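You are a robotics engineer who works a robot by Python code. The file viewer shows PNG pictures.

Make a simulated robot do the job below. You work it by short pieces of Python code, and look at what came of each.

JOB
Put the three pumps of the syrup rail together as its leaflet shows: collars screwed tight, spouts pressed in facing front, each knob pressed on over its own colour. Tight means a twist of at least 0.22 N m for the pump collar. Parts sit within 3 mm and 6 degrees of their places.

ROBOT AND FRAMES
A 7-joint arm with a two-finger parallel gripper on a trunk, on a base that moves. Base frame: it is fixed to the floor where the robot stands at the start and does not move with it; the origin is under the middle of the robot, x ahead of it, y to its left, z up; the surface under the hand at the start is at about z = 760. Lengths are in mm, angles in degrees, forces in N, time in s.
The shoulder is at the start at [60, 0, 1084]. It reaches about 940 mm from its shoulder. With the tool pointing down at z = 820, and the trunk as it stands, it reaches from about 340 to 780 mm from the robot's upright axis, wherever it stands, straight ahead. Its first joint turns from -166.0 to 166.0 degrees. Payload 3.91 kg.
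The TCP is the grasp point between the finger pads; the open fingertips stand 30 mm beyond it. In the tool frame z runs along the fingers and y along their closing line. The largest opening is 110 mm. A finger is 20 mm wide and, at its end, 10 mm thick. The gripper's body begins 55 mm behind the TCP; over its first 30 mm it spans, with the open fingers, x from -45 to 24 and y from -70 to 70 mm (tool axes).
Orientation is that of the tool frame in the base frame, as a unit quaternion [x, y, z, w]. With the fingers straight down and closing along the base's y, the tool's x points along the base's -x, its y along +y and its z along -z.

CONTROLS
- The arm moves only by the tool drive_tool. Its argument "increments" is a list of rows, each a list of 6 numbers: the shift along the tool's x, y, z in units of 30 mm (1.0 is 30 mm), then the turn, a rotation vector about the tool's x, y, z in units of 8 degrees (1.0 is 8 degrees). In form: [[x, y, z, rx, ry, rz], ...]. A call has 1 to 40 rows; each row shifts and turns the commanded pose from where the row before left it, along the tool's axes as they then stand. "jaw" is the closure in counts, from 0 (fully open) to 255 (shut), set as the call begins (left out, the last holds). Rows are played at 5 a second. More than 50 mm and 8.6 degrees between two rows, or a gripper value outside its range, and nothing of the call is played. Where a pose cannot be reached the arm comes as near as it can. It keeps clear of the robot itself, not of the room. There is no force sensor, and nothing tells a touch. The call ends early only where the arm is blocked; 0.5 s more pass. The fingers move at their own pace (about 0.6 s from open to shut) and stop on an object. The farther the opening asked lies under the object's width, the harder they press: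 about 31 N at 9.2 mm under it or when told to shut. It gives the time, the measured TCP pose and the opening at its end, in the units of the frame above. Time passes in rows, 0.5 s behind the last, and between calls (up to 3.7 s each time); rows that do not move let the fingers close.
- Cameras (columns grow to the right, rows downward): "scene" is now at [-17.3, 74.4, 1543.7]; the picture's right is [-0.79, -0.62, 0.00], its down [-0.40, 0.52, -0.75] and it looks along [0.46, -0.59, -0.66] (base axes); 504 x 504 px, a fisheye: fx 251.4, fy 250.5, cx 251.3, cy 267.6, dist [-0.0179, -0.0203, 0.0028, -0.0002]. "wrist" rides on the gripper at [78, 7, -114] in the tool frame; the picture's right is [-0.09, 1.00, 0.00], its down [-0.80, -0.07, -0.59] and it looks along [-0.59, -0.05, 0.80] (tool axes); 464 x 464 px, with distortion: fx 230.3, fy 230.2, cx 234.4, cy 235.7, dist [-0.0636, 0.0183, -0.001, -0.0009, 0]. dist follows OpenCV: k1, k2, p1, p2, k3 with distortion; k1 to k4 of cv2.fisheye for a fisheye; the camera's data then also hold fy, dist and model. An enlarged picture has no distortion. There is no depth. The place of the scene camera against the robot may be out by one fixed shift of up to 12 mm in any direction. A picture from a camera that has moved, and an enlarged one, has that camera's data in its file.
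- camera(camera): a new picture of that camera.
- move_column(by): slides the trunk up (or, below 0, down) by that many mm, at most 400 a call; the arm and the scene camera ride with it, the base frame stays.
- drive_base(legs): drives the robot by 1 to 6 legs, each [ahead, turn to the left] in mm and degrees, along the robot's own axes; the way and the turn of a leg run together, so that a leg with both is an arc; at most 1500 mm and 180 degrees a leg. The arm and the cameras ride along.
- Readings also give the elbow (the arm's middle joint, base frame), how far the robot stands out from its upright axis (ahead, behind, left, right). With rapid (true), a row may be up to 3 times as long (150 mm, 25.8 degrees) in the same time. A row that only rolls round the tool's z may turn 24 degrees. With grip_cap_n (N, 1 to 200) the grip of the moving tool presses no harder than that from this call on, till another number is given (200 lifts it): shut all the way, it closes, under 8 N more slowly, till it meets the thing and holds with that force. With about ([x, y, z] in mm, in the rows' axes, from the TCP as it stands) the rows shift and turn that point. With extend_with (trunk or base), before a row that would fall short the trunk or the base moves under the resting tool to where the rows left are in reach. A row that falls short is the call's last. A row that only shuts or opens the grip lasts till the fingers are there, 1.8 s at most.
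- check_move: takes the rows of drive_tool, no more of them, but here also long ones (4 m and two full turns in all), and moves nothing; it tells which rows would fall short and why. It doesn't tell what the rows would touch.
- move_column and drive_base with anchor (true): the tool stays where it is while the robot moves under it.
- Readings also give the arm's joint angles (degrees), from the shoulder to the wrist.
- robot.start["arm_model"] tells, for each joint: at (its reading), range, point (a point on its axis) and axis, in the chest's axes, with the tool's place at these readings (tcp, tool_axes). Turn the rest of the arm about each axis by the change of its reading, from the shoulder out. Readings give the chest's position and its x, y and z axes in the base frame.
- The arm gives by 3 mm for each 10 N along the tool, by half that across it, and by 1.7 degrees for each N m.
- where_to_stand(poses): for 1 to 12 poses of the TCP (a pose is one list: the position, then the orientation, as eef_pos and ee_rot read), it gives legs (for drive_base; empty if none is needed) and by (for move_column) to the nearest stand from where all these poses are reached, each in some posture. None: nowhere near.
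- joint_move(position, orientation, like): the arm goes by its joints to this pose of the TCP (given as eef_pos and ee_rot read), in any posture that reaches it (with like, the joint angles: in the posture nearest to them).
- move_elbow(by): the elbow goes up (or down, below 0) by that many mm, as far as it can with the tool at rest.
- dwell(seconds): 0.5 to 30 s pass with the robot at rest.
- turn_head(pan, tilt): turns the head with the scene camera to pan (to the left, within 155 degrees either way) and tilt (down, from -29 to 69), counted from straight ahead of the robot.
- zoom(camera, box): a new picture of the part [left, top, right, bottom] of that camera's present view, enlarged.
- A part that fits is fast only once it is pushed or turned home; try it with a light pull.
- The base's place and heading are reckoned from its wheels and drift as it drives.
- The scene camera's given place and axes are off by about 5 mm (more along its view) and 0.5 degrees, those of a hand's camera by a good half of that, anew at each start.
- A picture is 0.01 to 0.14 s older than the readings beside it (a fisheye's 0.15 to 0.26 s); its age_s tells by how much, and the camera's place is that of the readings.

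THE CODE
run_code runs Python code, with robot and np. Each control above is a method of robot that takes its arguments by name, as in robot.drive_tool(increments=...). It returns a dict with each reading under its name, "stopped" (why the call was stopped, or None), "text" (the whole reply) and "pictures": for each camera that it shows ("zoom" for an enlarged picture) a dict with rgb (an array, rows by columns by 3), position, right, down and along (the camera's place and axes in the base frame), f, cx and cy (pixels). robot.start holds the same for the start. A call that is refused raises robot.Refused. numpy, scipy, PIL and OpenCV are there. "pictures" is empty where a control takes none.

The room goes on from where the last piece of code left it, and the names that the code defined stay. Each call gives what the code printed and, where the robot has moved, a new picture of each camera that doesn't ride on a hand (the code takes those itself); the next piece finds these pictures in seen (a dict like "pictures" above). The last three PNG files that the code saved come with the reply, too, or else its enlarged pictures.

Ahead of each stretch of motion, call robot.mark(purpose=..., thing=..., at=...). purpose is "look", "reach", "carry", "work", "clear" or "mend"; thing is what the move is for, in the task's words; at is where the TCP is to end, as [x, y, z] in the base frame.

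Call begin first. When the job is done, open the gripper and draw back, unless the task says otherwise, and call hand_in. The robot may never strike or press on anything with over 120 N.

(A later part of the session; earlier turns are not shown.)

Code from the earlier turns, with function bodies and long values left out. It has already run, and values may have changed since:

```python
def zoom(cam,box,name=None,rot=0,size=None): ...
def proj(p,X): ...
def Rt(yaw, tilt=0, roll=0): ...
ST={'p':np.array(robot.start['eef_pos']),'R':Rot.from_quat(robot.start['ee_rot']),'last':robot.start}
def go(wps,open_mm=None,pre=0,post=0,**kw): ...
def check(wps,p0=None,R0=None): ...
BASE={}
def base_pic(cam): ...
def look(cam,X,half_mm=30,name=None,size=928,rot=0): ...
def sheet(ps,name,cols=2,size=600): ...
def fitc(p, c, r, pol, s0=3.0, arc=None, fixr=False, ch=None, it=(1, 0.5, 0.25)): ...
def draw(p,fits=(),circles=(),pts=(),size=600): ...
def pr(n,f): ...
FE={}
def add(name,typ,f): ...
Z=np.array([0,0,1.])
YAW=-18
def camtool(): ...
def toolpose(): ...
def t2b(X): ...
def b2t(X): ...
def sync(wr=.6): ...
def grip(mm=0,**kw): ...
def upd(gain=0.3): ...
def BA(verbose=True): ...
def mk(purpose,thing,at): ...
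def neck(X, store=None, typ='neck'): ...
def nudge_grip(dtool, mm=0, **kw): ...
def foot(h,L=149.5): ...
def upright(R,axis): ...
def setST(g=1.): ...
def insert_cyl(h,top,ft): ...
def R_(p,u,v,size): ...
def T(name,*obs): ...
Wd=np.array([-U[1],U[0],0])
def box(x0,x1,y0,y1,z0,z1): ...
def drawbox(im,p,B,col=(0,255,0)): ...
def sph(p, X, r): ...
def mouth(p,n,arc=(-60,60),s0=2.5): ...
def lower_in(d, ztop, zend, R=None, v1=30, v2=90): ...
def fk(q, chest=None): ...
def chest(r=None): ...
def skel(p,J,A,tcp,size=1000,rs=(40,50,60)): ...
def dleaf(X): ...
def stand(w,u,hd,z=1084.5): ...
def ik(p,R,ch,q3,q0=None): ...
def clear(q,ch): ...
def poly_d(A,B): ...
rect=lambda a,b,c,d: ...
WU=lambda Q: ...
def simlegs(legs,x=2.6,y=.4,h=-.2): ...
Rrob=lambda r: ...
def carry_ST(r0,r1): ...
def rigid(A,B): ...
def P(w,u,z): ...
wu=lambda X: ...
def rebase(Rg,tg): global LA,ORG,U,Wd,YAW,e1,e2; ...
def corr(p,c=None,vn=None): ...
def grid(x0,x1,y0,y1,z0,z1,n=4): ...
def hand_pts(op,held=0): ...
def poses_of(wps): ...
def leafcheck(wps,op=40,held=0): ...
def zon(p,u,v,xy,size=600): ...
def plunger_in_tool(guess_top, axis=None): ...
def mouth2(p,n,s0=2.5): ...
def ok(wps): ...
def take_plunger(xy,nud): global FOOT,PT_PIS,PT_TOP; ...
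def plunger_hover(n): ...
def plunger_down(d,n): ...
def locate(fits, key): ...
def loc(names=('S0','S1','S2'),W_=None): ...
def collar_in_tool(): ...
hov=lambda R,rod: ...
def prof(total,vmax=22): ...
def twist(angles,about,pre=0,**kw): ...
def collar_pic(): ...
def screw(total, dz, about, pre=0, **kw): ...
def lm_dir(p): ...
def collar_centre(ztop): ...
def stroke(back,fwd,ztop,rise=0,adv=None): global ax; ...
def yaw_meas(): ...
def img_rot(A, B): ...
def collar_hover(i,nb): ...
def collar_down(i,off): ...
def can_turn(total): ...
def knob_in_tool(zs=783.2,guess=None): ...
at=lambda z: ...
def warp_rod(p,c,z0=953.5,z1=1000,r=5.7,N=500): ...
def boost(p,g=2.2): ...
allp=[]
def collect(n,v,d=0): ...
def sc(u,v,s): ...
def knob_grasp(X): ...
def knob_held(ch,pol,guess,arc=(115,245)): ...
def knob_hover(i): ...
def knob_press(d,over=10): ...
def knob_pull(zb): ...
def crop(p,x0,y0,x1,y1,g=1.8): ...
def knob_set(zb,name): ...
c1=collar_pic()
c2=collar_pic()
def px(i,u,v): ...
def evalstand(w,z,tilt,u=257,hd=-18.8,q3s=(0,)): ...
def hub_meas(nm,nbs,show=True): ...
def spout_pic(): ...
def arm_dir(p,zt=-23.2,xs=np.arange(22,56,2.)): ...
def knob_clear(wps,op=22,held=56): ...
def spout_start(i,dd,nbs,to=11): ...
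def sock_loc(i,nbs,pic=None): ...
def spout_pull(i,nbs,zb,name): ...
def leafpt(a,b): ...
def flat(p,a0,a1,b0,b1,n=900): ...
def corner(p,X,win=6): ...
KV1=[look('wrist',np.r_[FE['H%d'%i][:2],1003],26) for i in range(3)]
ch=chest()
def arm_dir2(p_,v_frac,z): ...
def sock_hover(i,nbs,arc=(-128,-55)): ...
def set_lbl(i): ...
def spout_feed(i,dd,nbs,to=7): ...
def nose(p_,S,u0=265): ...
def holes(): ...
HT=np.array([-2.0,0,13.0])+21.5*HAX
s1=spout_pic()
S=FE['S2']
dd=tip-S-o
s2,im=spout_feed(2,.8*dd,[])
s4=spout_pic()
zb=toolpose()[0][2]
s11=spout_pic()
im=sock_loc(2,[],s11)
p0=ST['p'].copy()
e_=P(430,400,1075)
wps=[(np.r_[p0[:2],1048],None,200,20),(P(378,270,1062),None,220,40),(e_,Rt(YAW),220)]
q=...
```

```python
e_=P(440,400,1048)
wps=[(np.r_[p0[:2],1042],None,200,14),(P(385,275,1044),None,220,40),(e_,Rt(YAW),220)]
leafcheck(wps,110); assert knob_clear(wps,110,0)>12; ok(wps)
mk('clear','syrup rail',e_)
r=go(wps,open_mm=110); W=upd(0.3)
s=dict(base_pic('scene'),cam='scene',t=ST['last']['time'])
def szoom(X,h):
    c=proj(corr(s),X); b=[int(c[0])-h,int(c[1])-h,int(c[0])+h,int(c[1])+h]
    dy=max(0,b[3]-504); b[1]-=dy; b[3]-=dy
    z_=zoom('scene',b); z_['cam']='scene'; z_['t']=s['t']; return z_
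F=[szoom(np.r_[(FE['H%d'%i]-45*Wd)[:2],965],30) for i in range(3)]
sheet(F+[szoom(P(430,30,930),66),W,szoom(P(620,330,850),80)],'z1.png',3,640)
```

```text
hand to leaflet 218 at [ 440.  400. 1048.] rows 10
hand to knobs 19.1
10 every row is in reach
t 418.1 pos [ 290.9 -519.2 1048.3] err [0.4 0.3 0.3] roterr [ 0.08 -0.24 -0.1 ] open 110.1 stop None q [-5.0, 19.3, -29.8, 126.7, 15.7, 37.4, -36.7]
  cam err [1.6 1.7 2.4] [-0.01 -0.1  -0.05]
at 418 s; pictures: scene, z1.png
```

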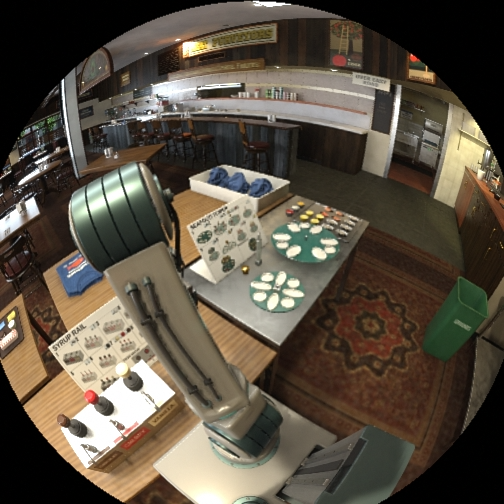

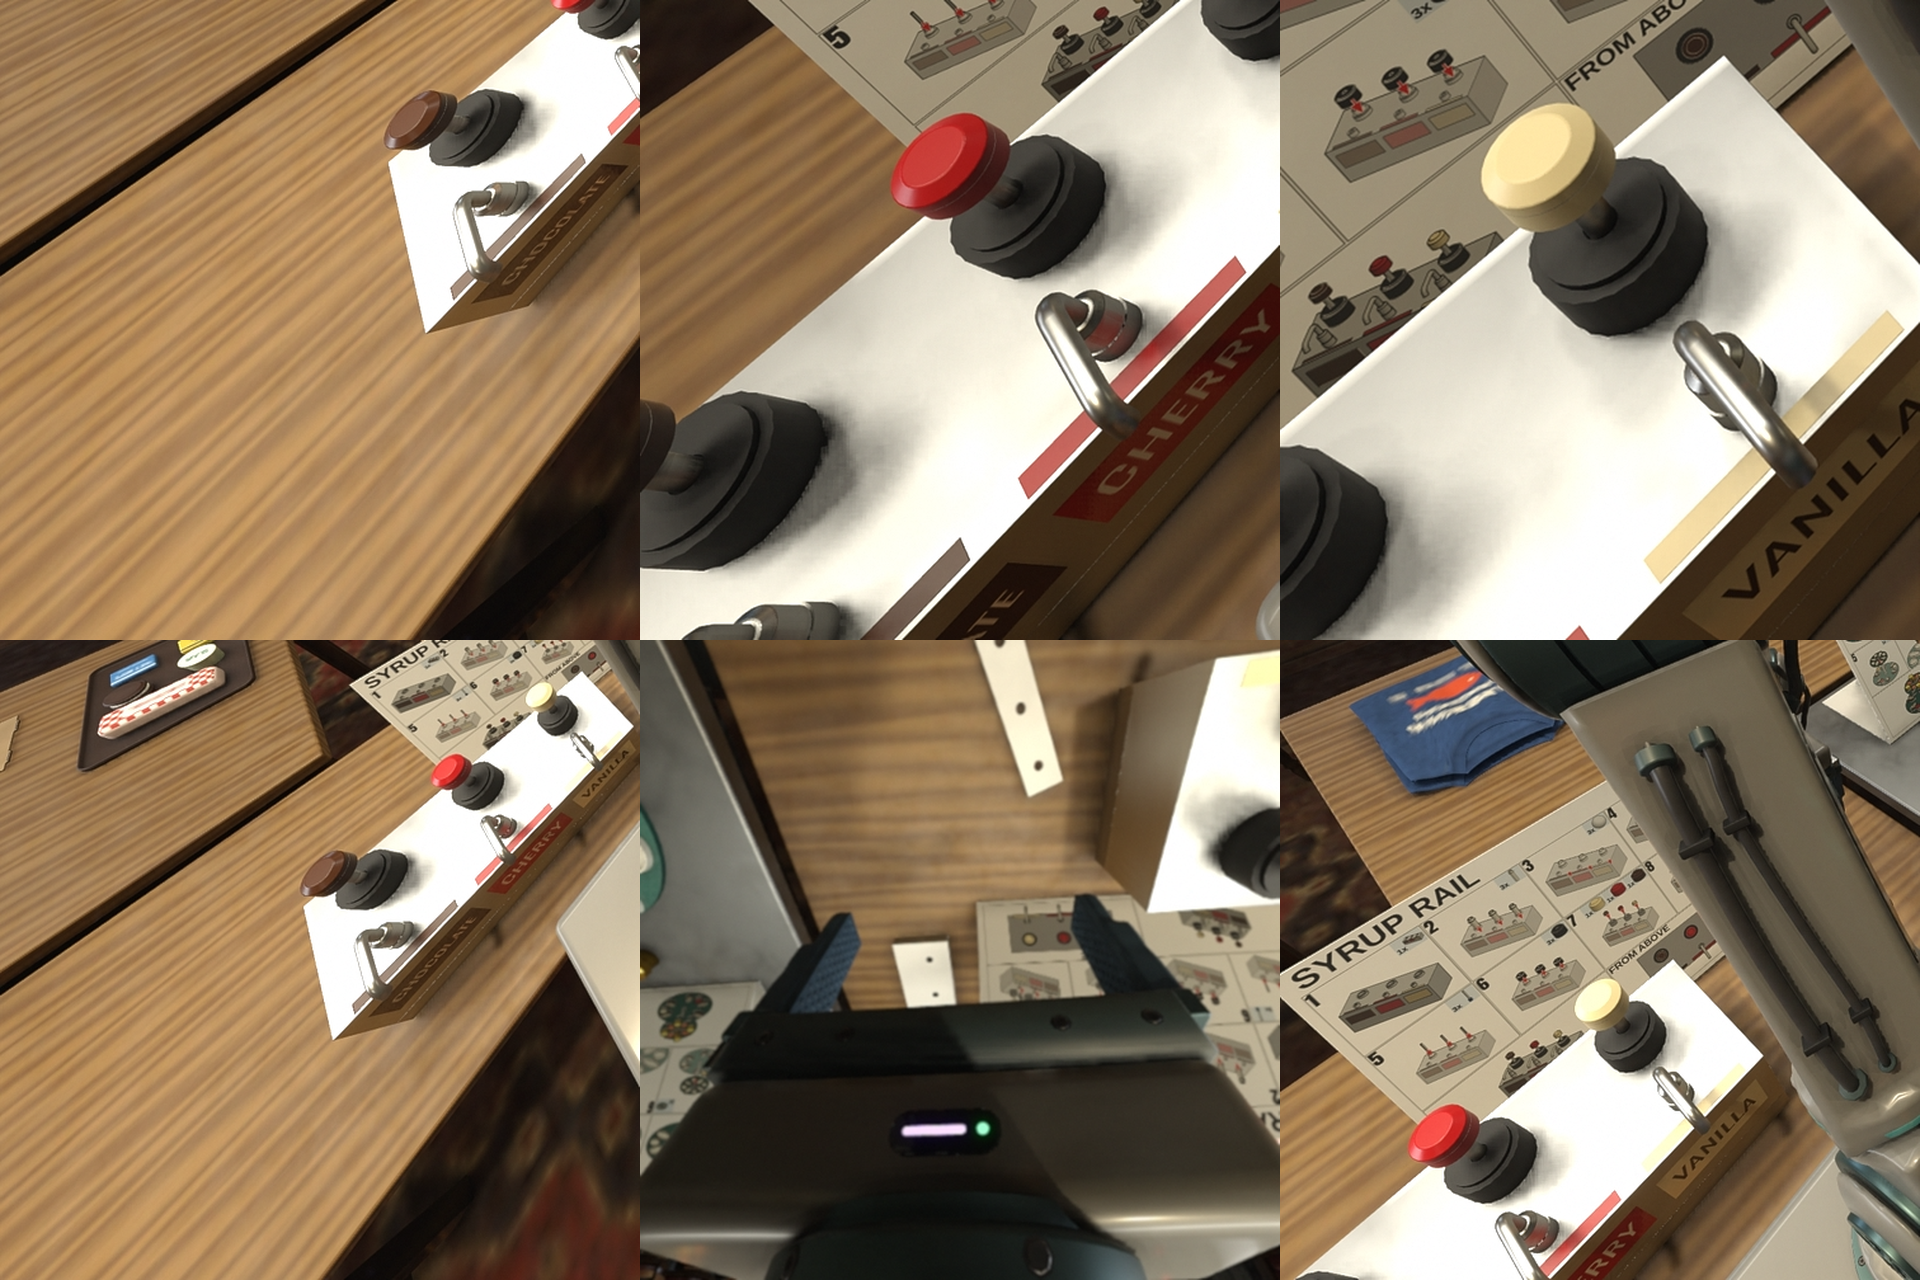

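```python
print([k_ for k_ in BASE if k_[0]=='scene' and k_[1]>335])
print([(n,v.get('t')) for n,v in allp if False])
allp=[]
for n,v in list(globals().items()):
    if not n.startswith('_') and n!='allp': collect(n,v)
print([(n,v.get('cam')) for n,v in allp if v.get('t') in (357.2,354.9)])
# knob centres: the wrist view from the front against the head view
res=[]
for i,(ch_,pol) in enumerate([(None,0),(None,0),(None,0)]):
    X=np.r_[(FE['H%d'%i]-1*Wd)[:2],996.3]; f=fitc(KV1[i],X,19.5,0,2,arc=(-55,55),fixr=True); pr('foot%d'%i,f); print('   off',wu(f['c'])-wu(np.r_[FE['H%d'%i][:2],996.3])); res.append(f)
sheet([draw(KV1[i],[res[i]]) for i in range(3)]+[boost(c1,1.5),boost(c2,1.5),boost(BASE[('wrist',357.2)],1.3)],'z1.png',3,620)
```

```text
[('scene', 341.7), ('scene', 381.2), ('scene', 418.1)]
[]
[("BASE.('wrist', 354.9)", 'wrist'), ("BASE.('wrist', 357.2)", 'wrist'), ('c1', 'wrist'), ('c2', 'wrist'), ('c_', 'wrist')]
foot0 [458.84 -43.09 996.3 ] r 19.50 rms 0.05 n 22
   off [-1.7 -0.   0. ]
foot1 [ 417.5 -169.8  996.3] r 19.50 rms 0.05 n 19
   off [-1.5 -1.6  0. ]
foot2 [ 375.82 -297.23  996.3 ] r 19.50 rms 0.06 n 22
   off [-1.2 -2.6  0. ]
at 418 s; pictures: z1.png
```

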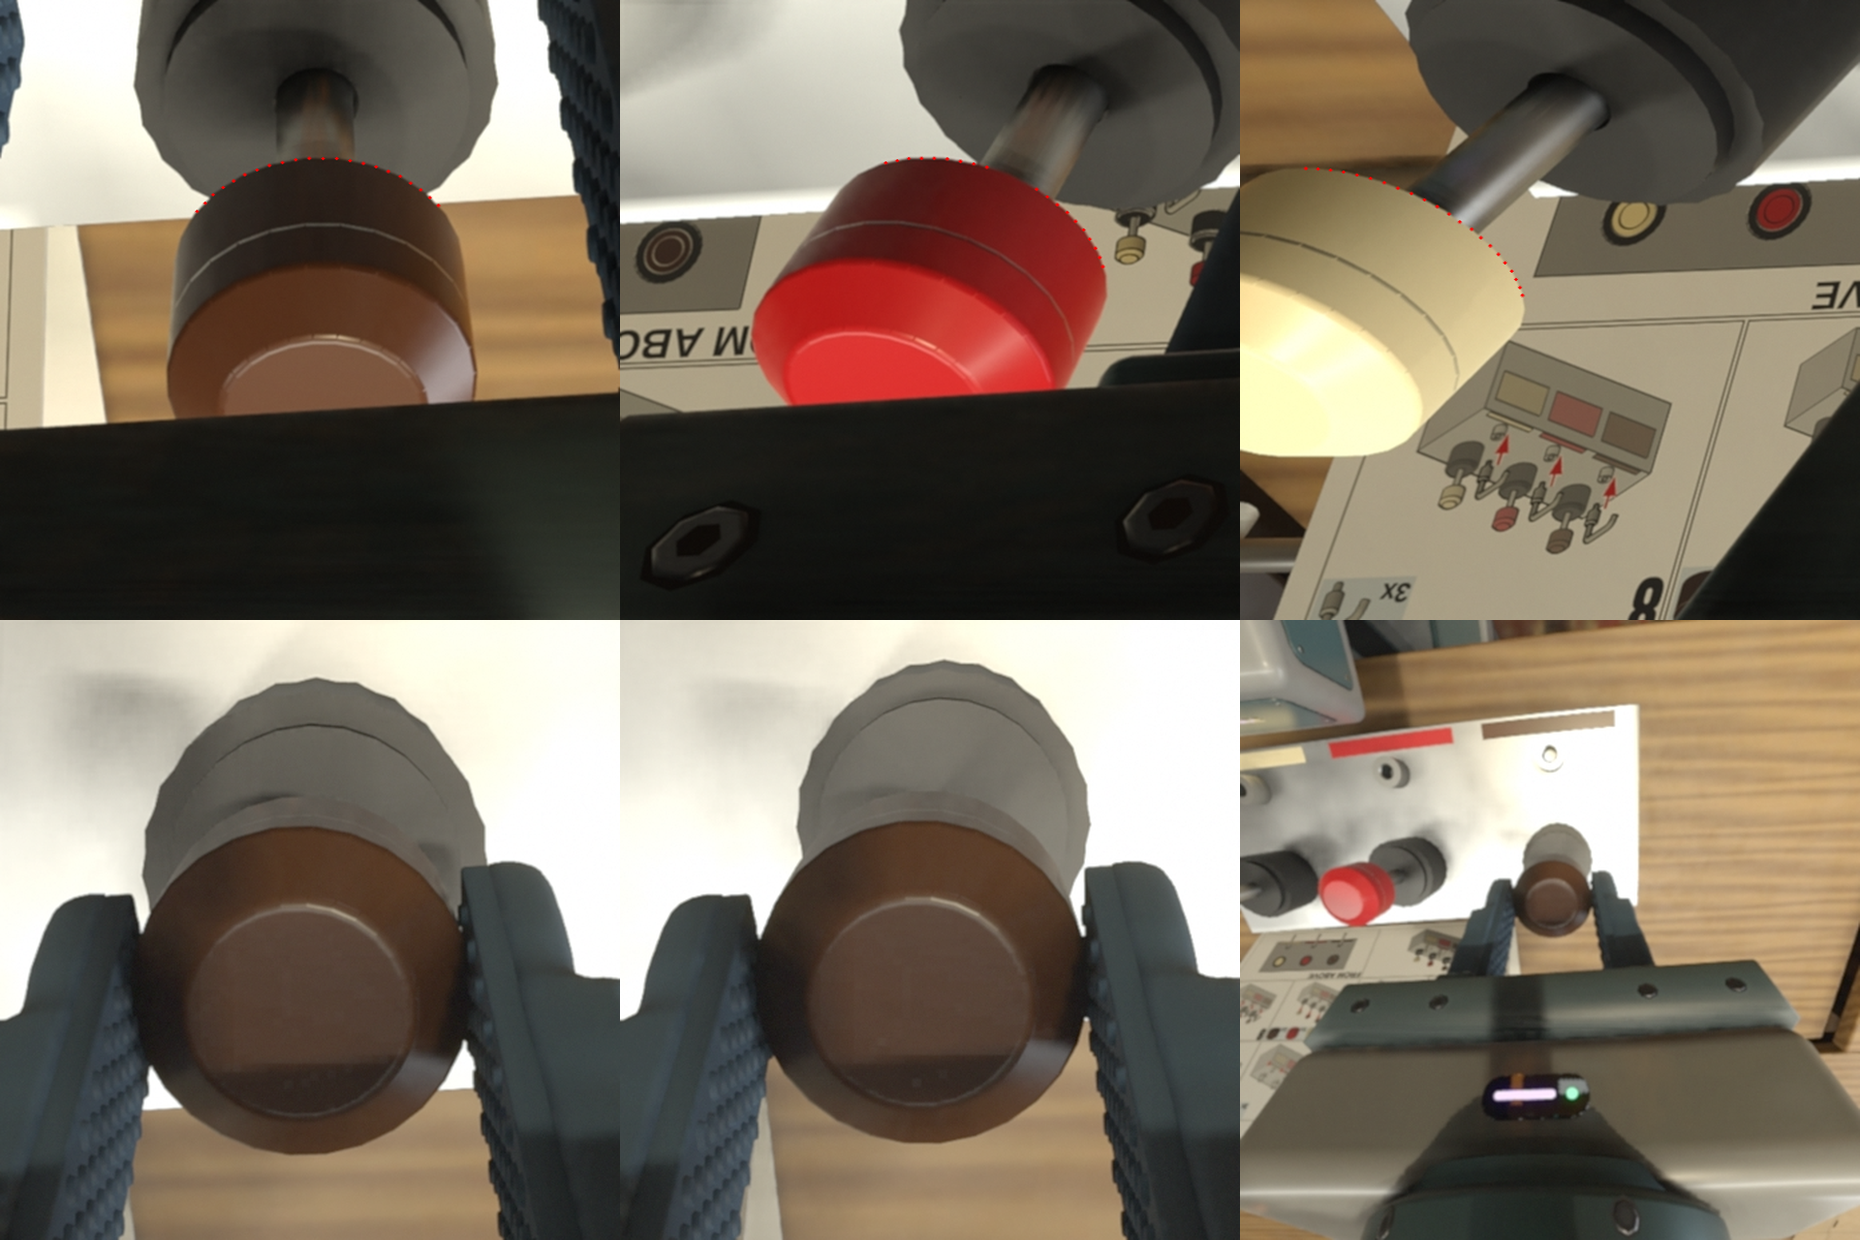

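```python
ims=[]
for i in range(3):
    Hh=FE['H%d'%i]; Sx=FE['S%d'%i]; z_=szoom(np.r_[(Hh-65*Wd)[:2],975],24 if i else 18)
    circs=[(np.r_[Hh[:2],1016.3],19.5),(np.r_[Hh[:2],953.5],24),(Sx+21.5*Z,10.7)]
    ims.append(draw(z_,circles=circs,pts=[Sx-d_*Wd+59.1*Z for d_ in (15,30,45,58)]+[Sx-68*Wd+38.1*Z],size=750))
z_=szoom(P(620,200,850),85); ims.append(draw(z_,pts=[leafpt(a,b) for a in (0,1) for b in (0,1)],size=750))
sheet(ims,'z1.png',2,750); print(ST['last']['opening'],wu(np.array(ST['last']['eef_pos'])))
```

```text
110.1 [ 440.3  399.6 1048.3]
at 418 s; pictures: z1.png
```

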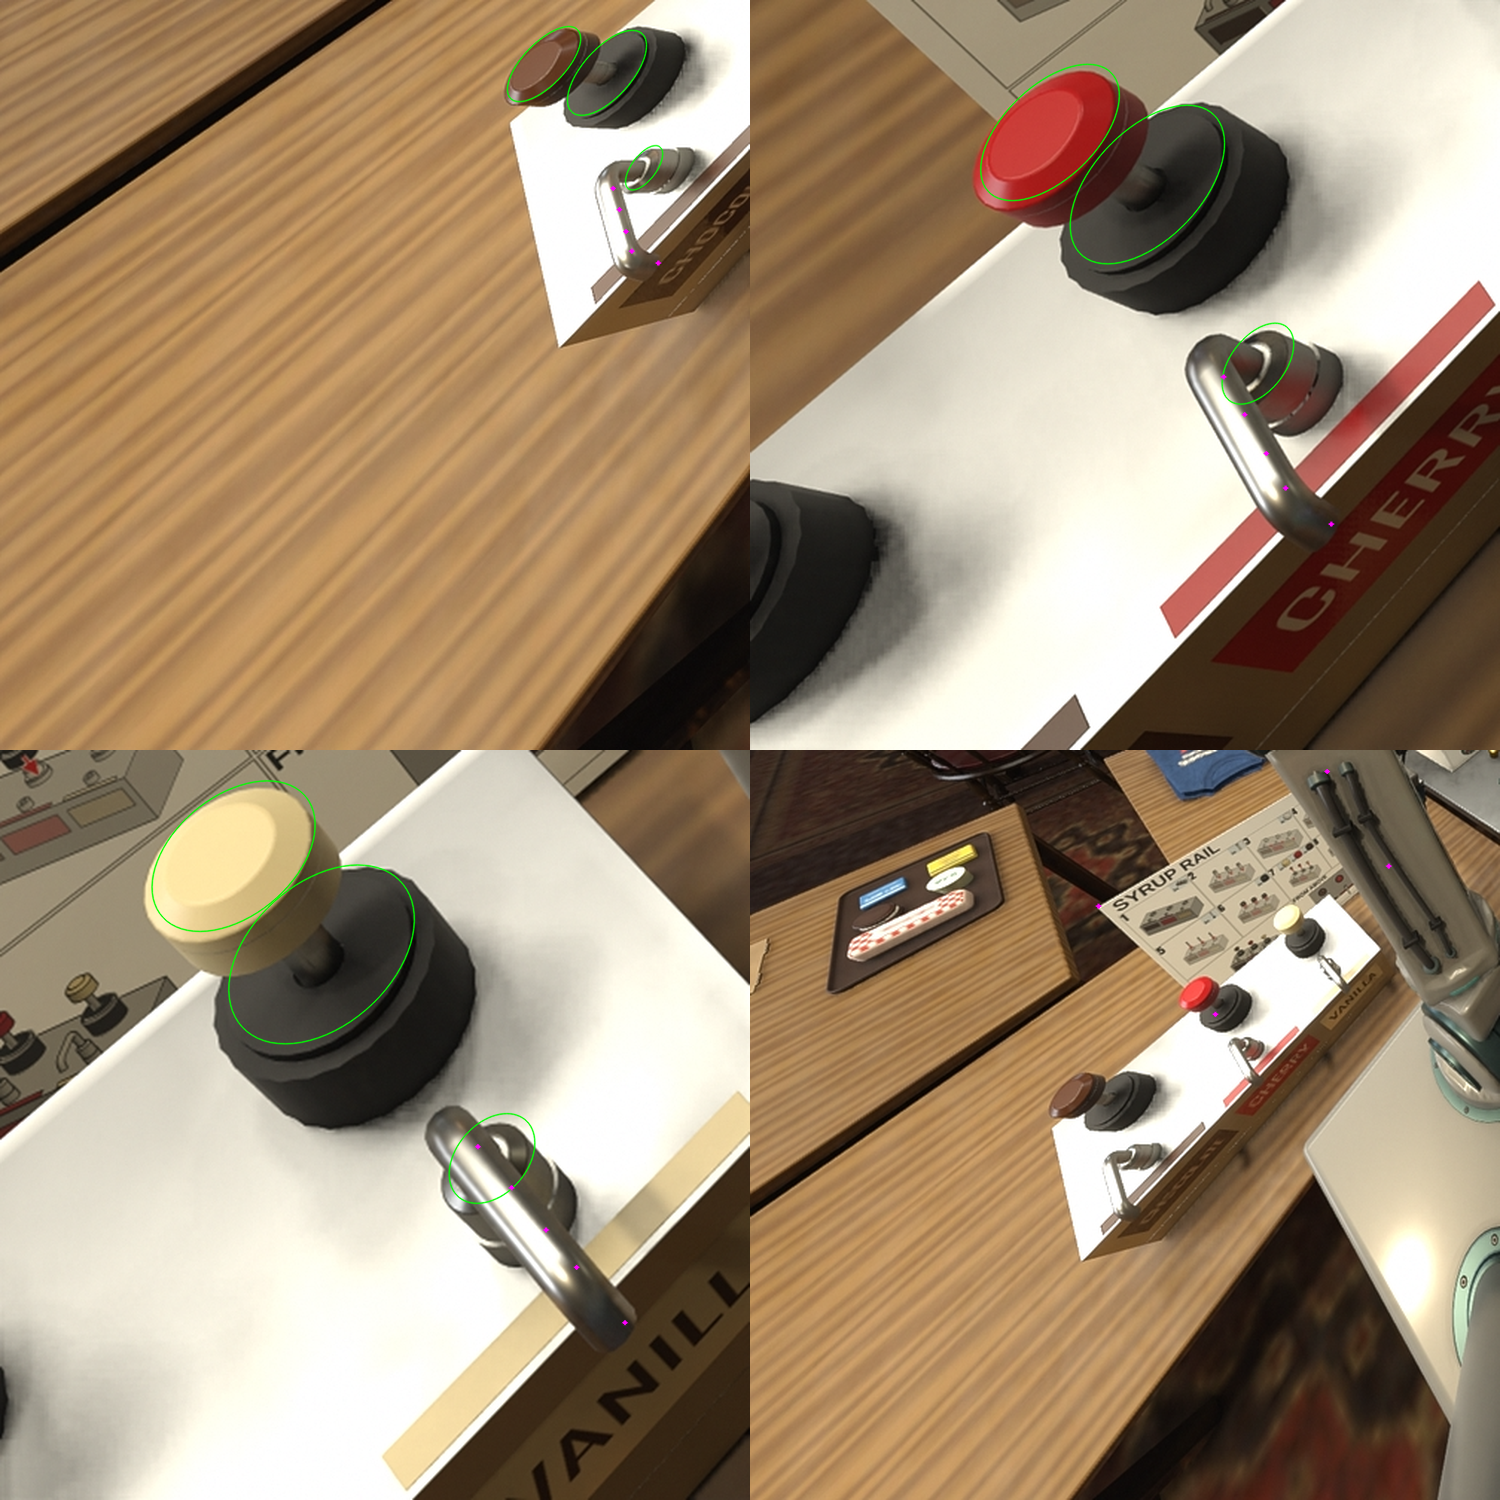

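Request:
hand_in()

```text
Handed in.
```

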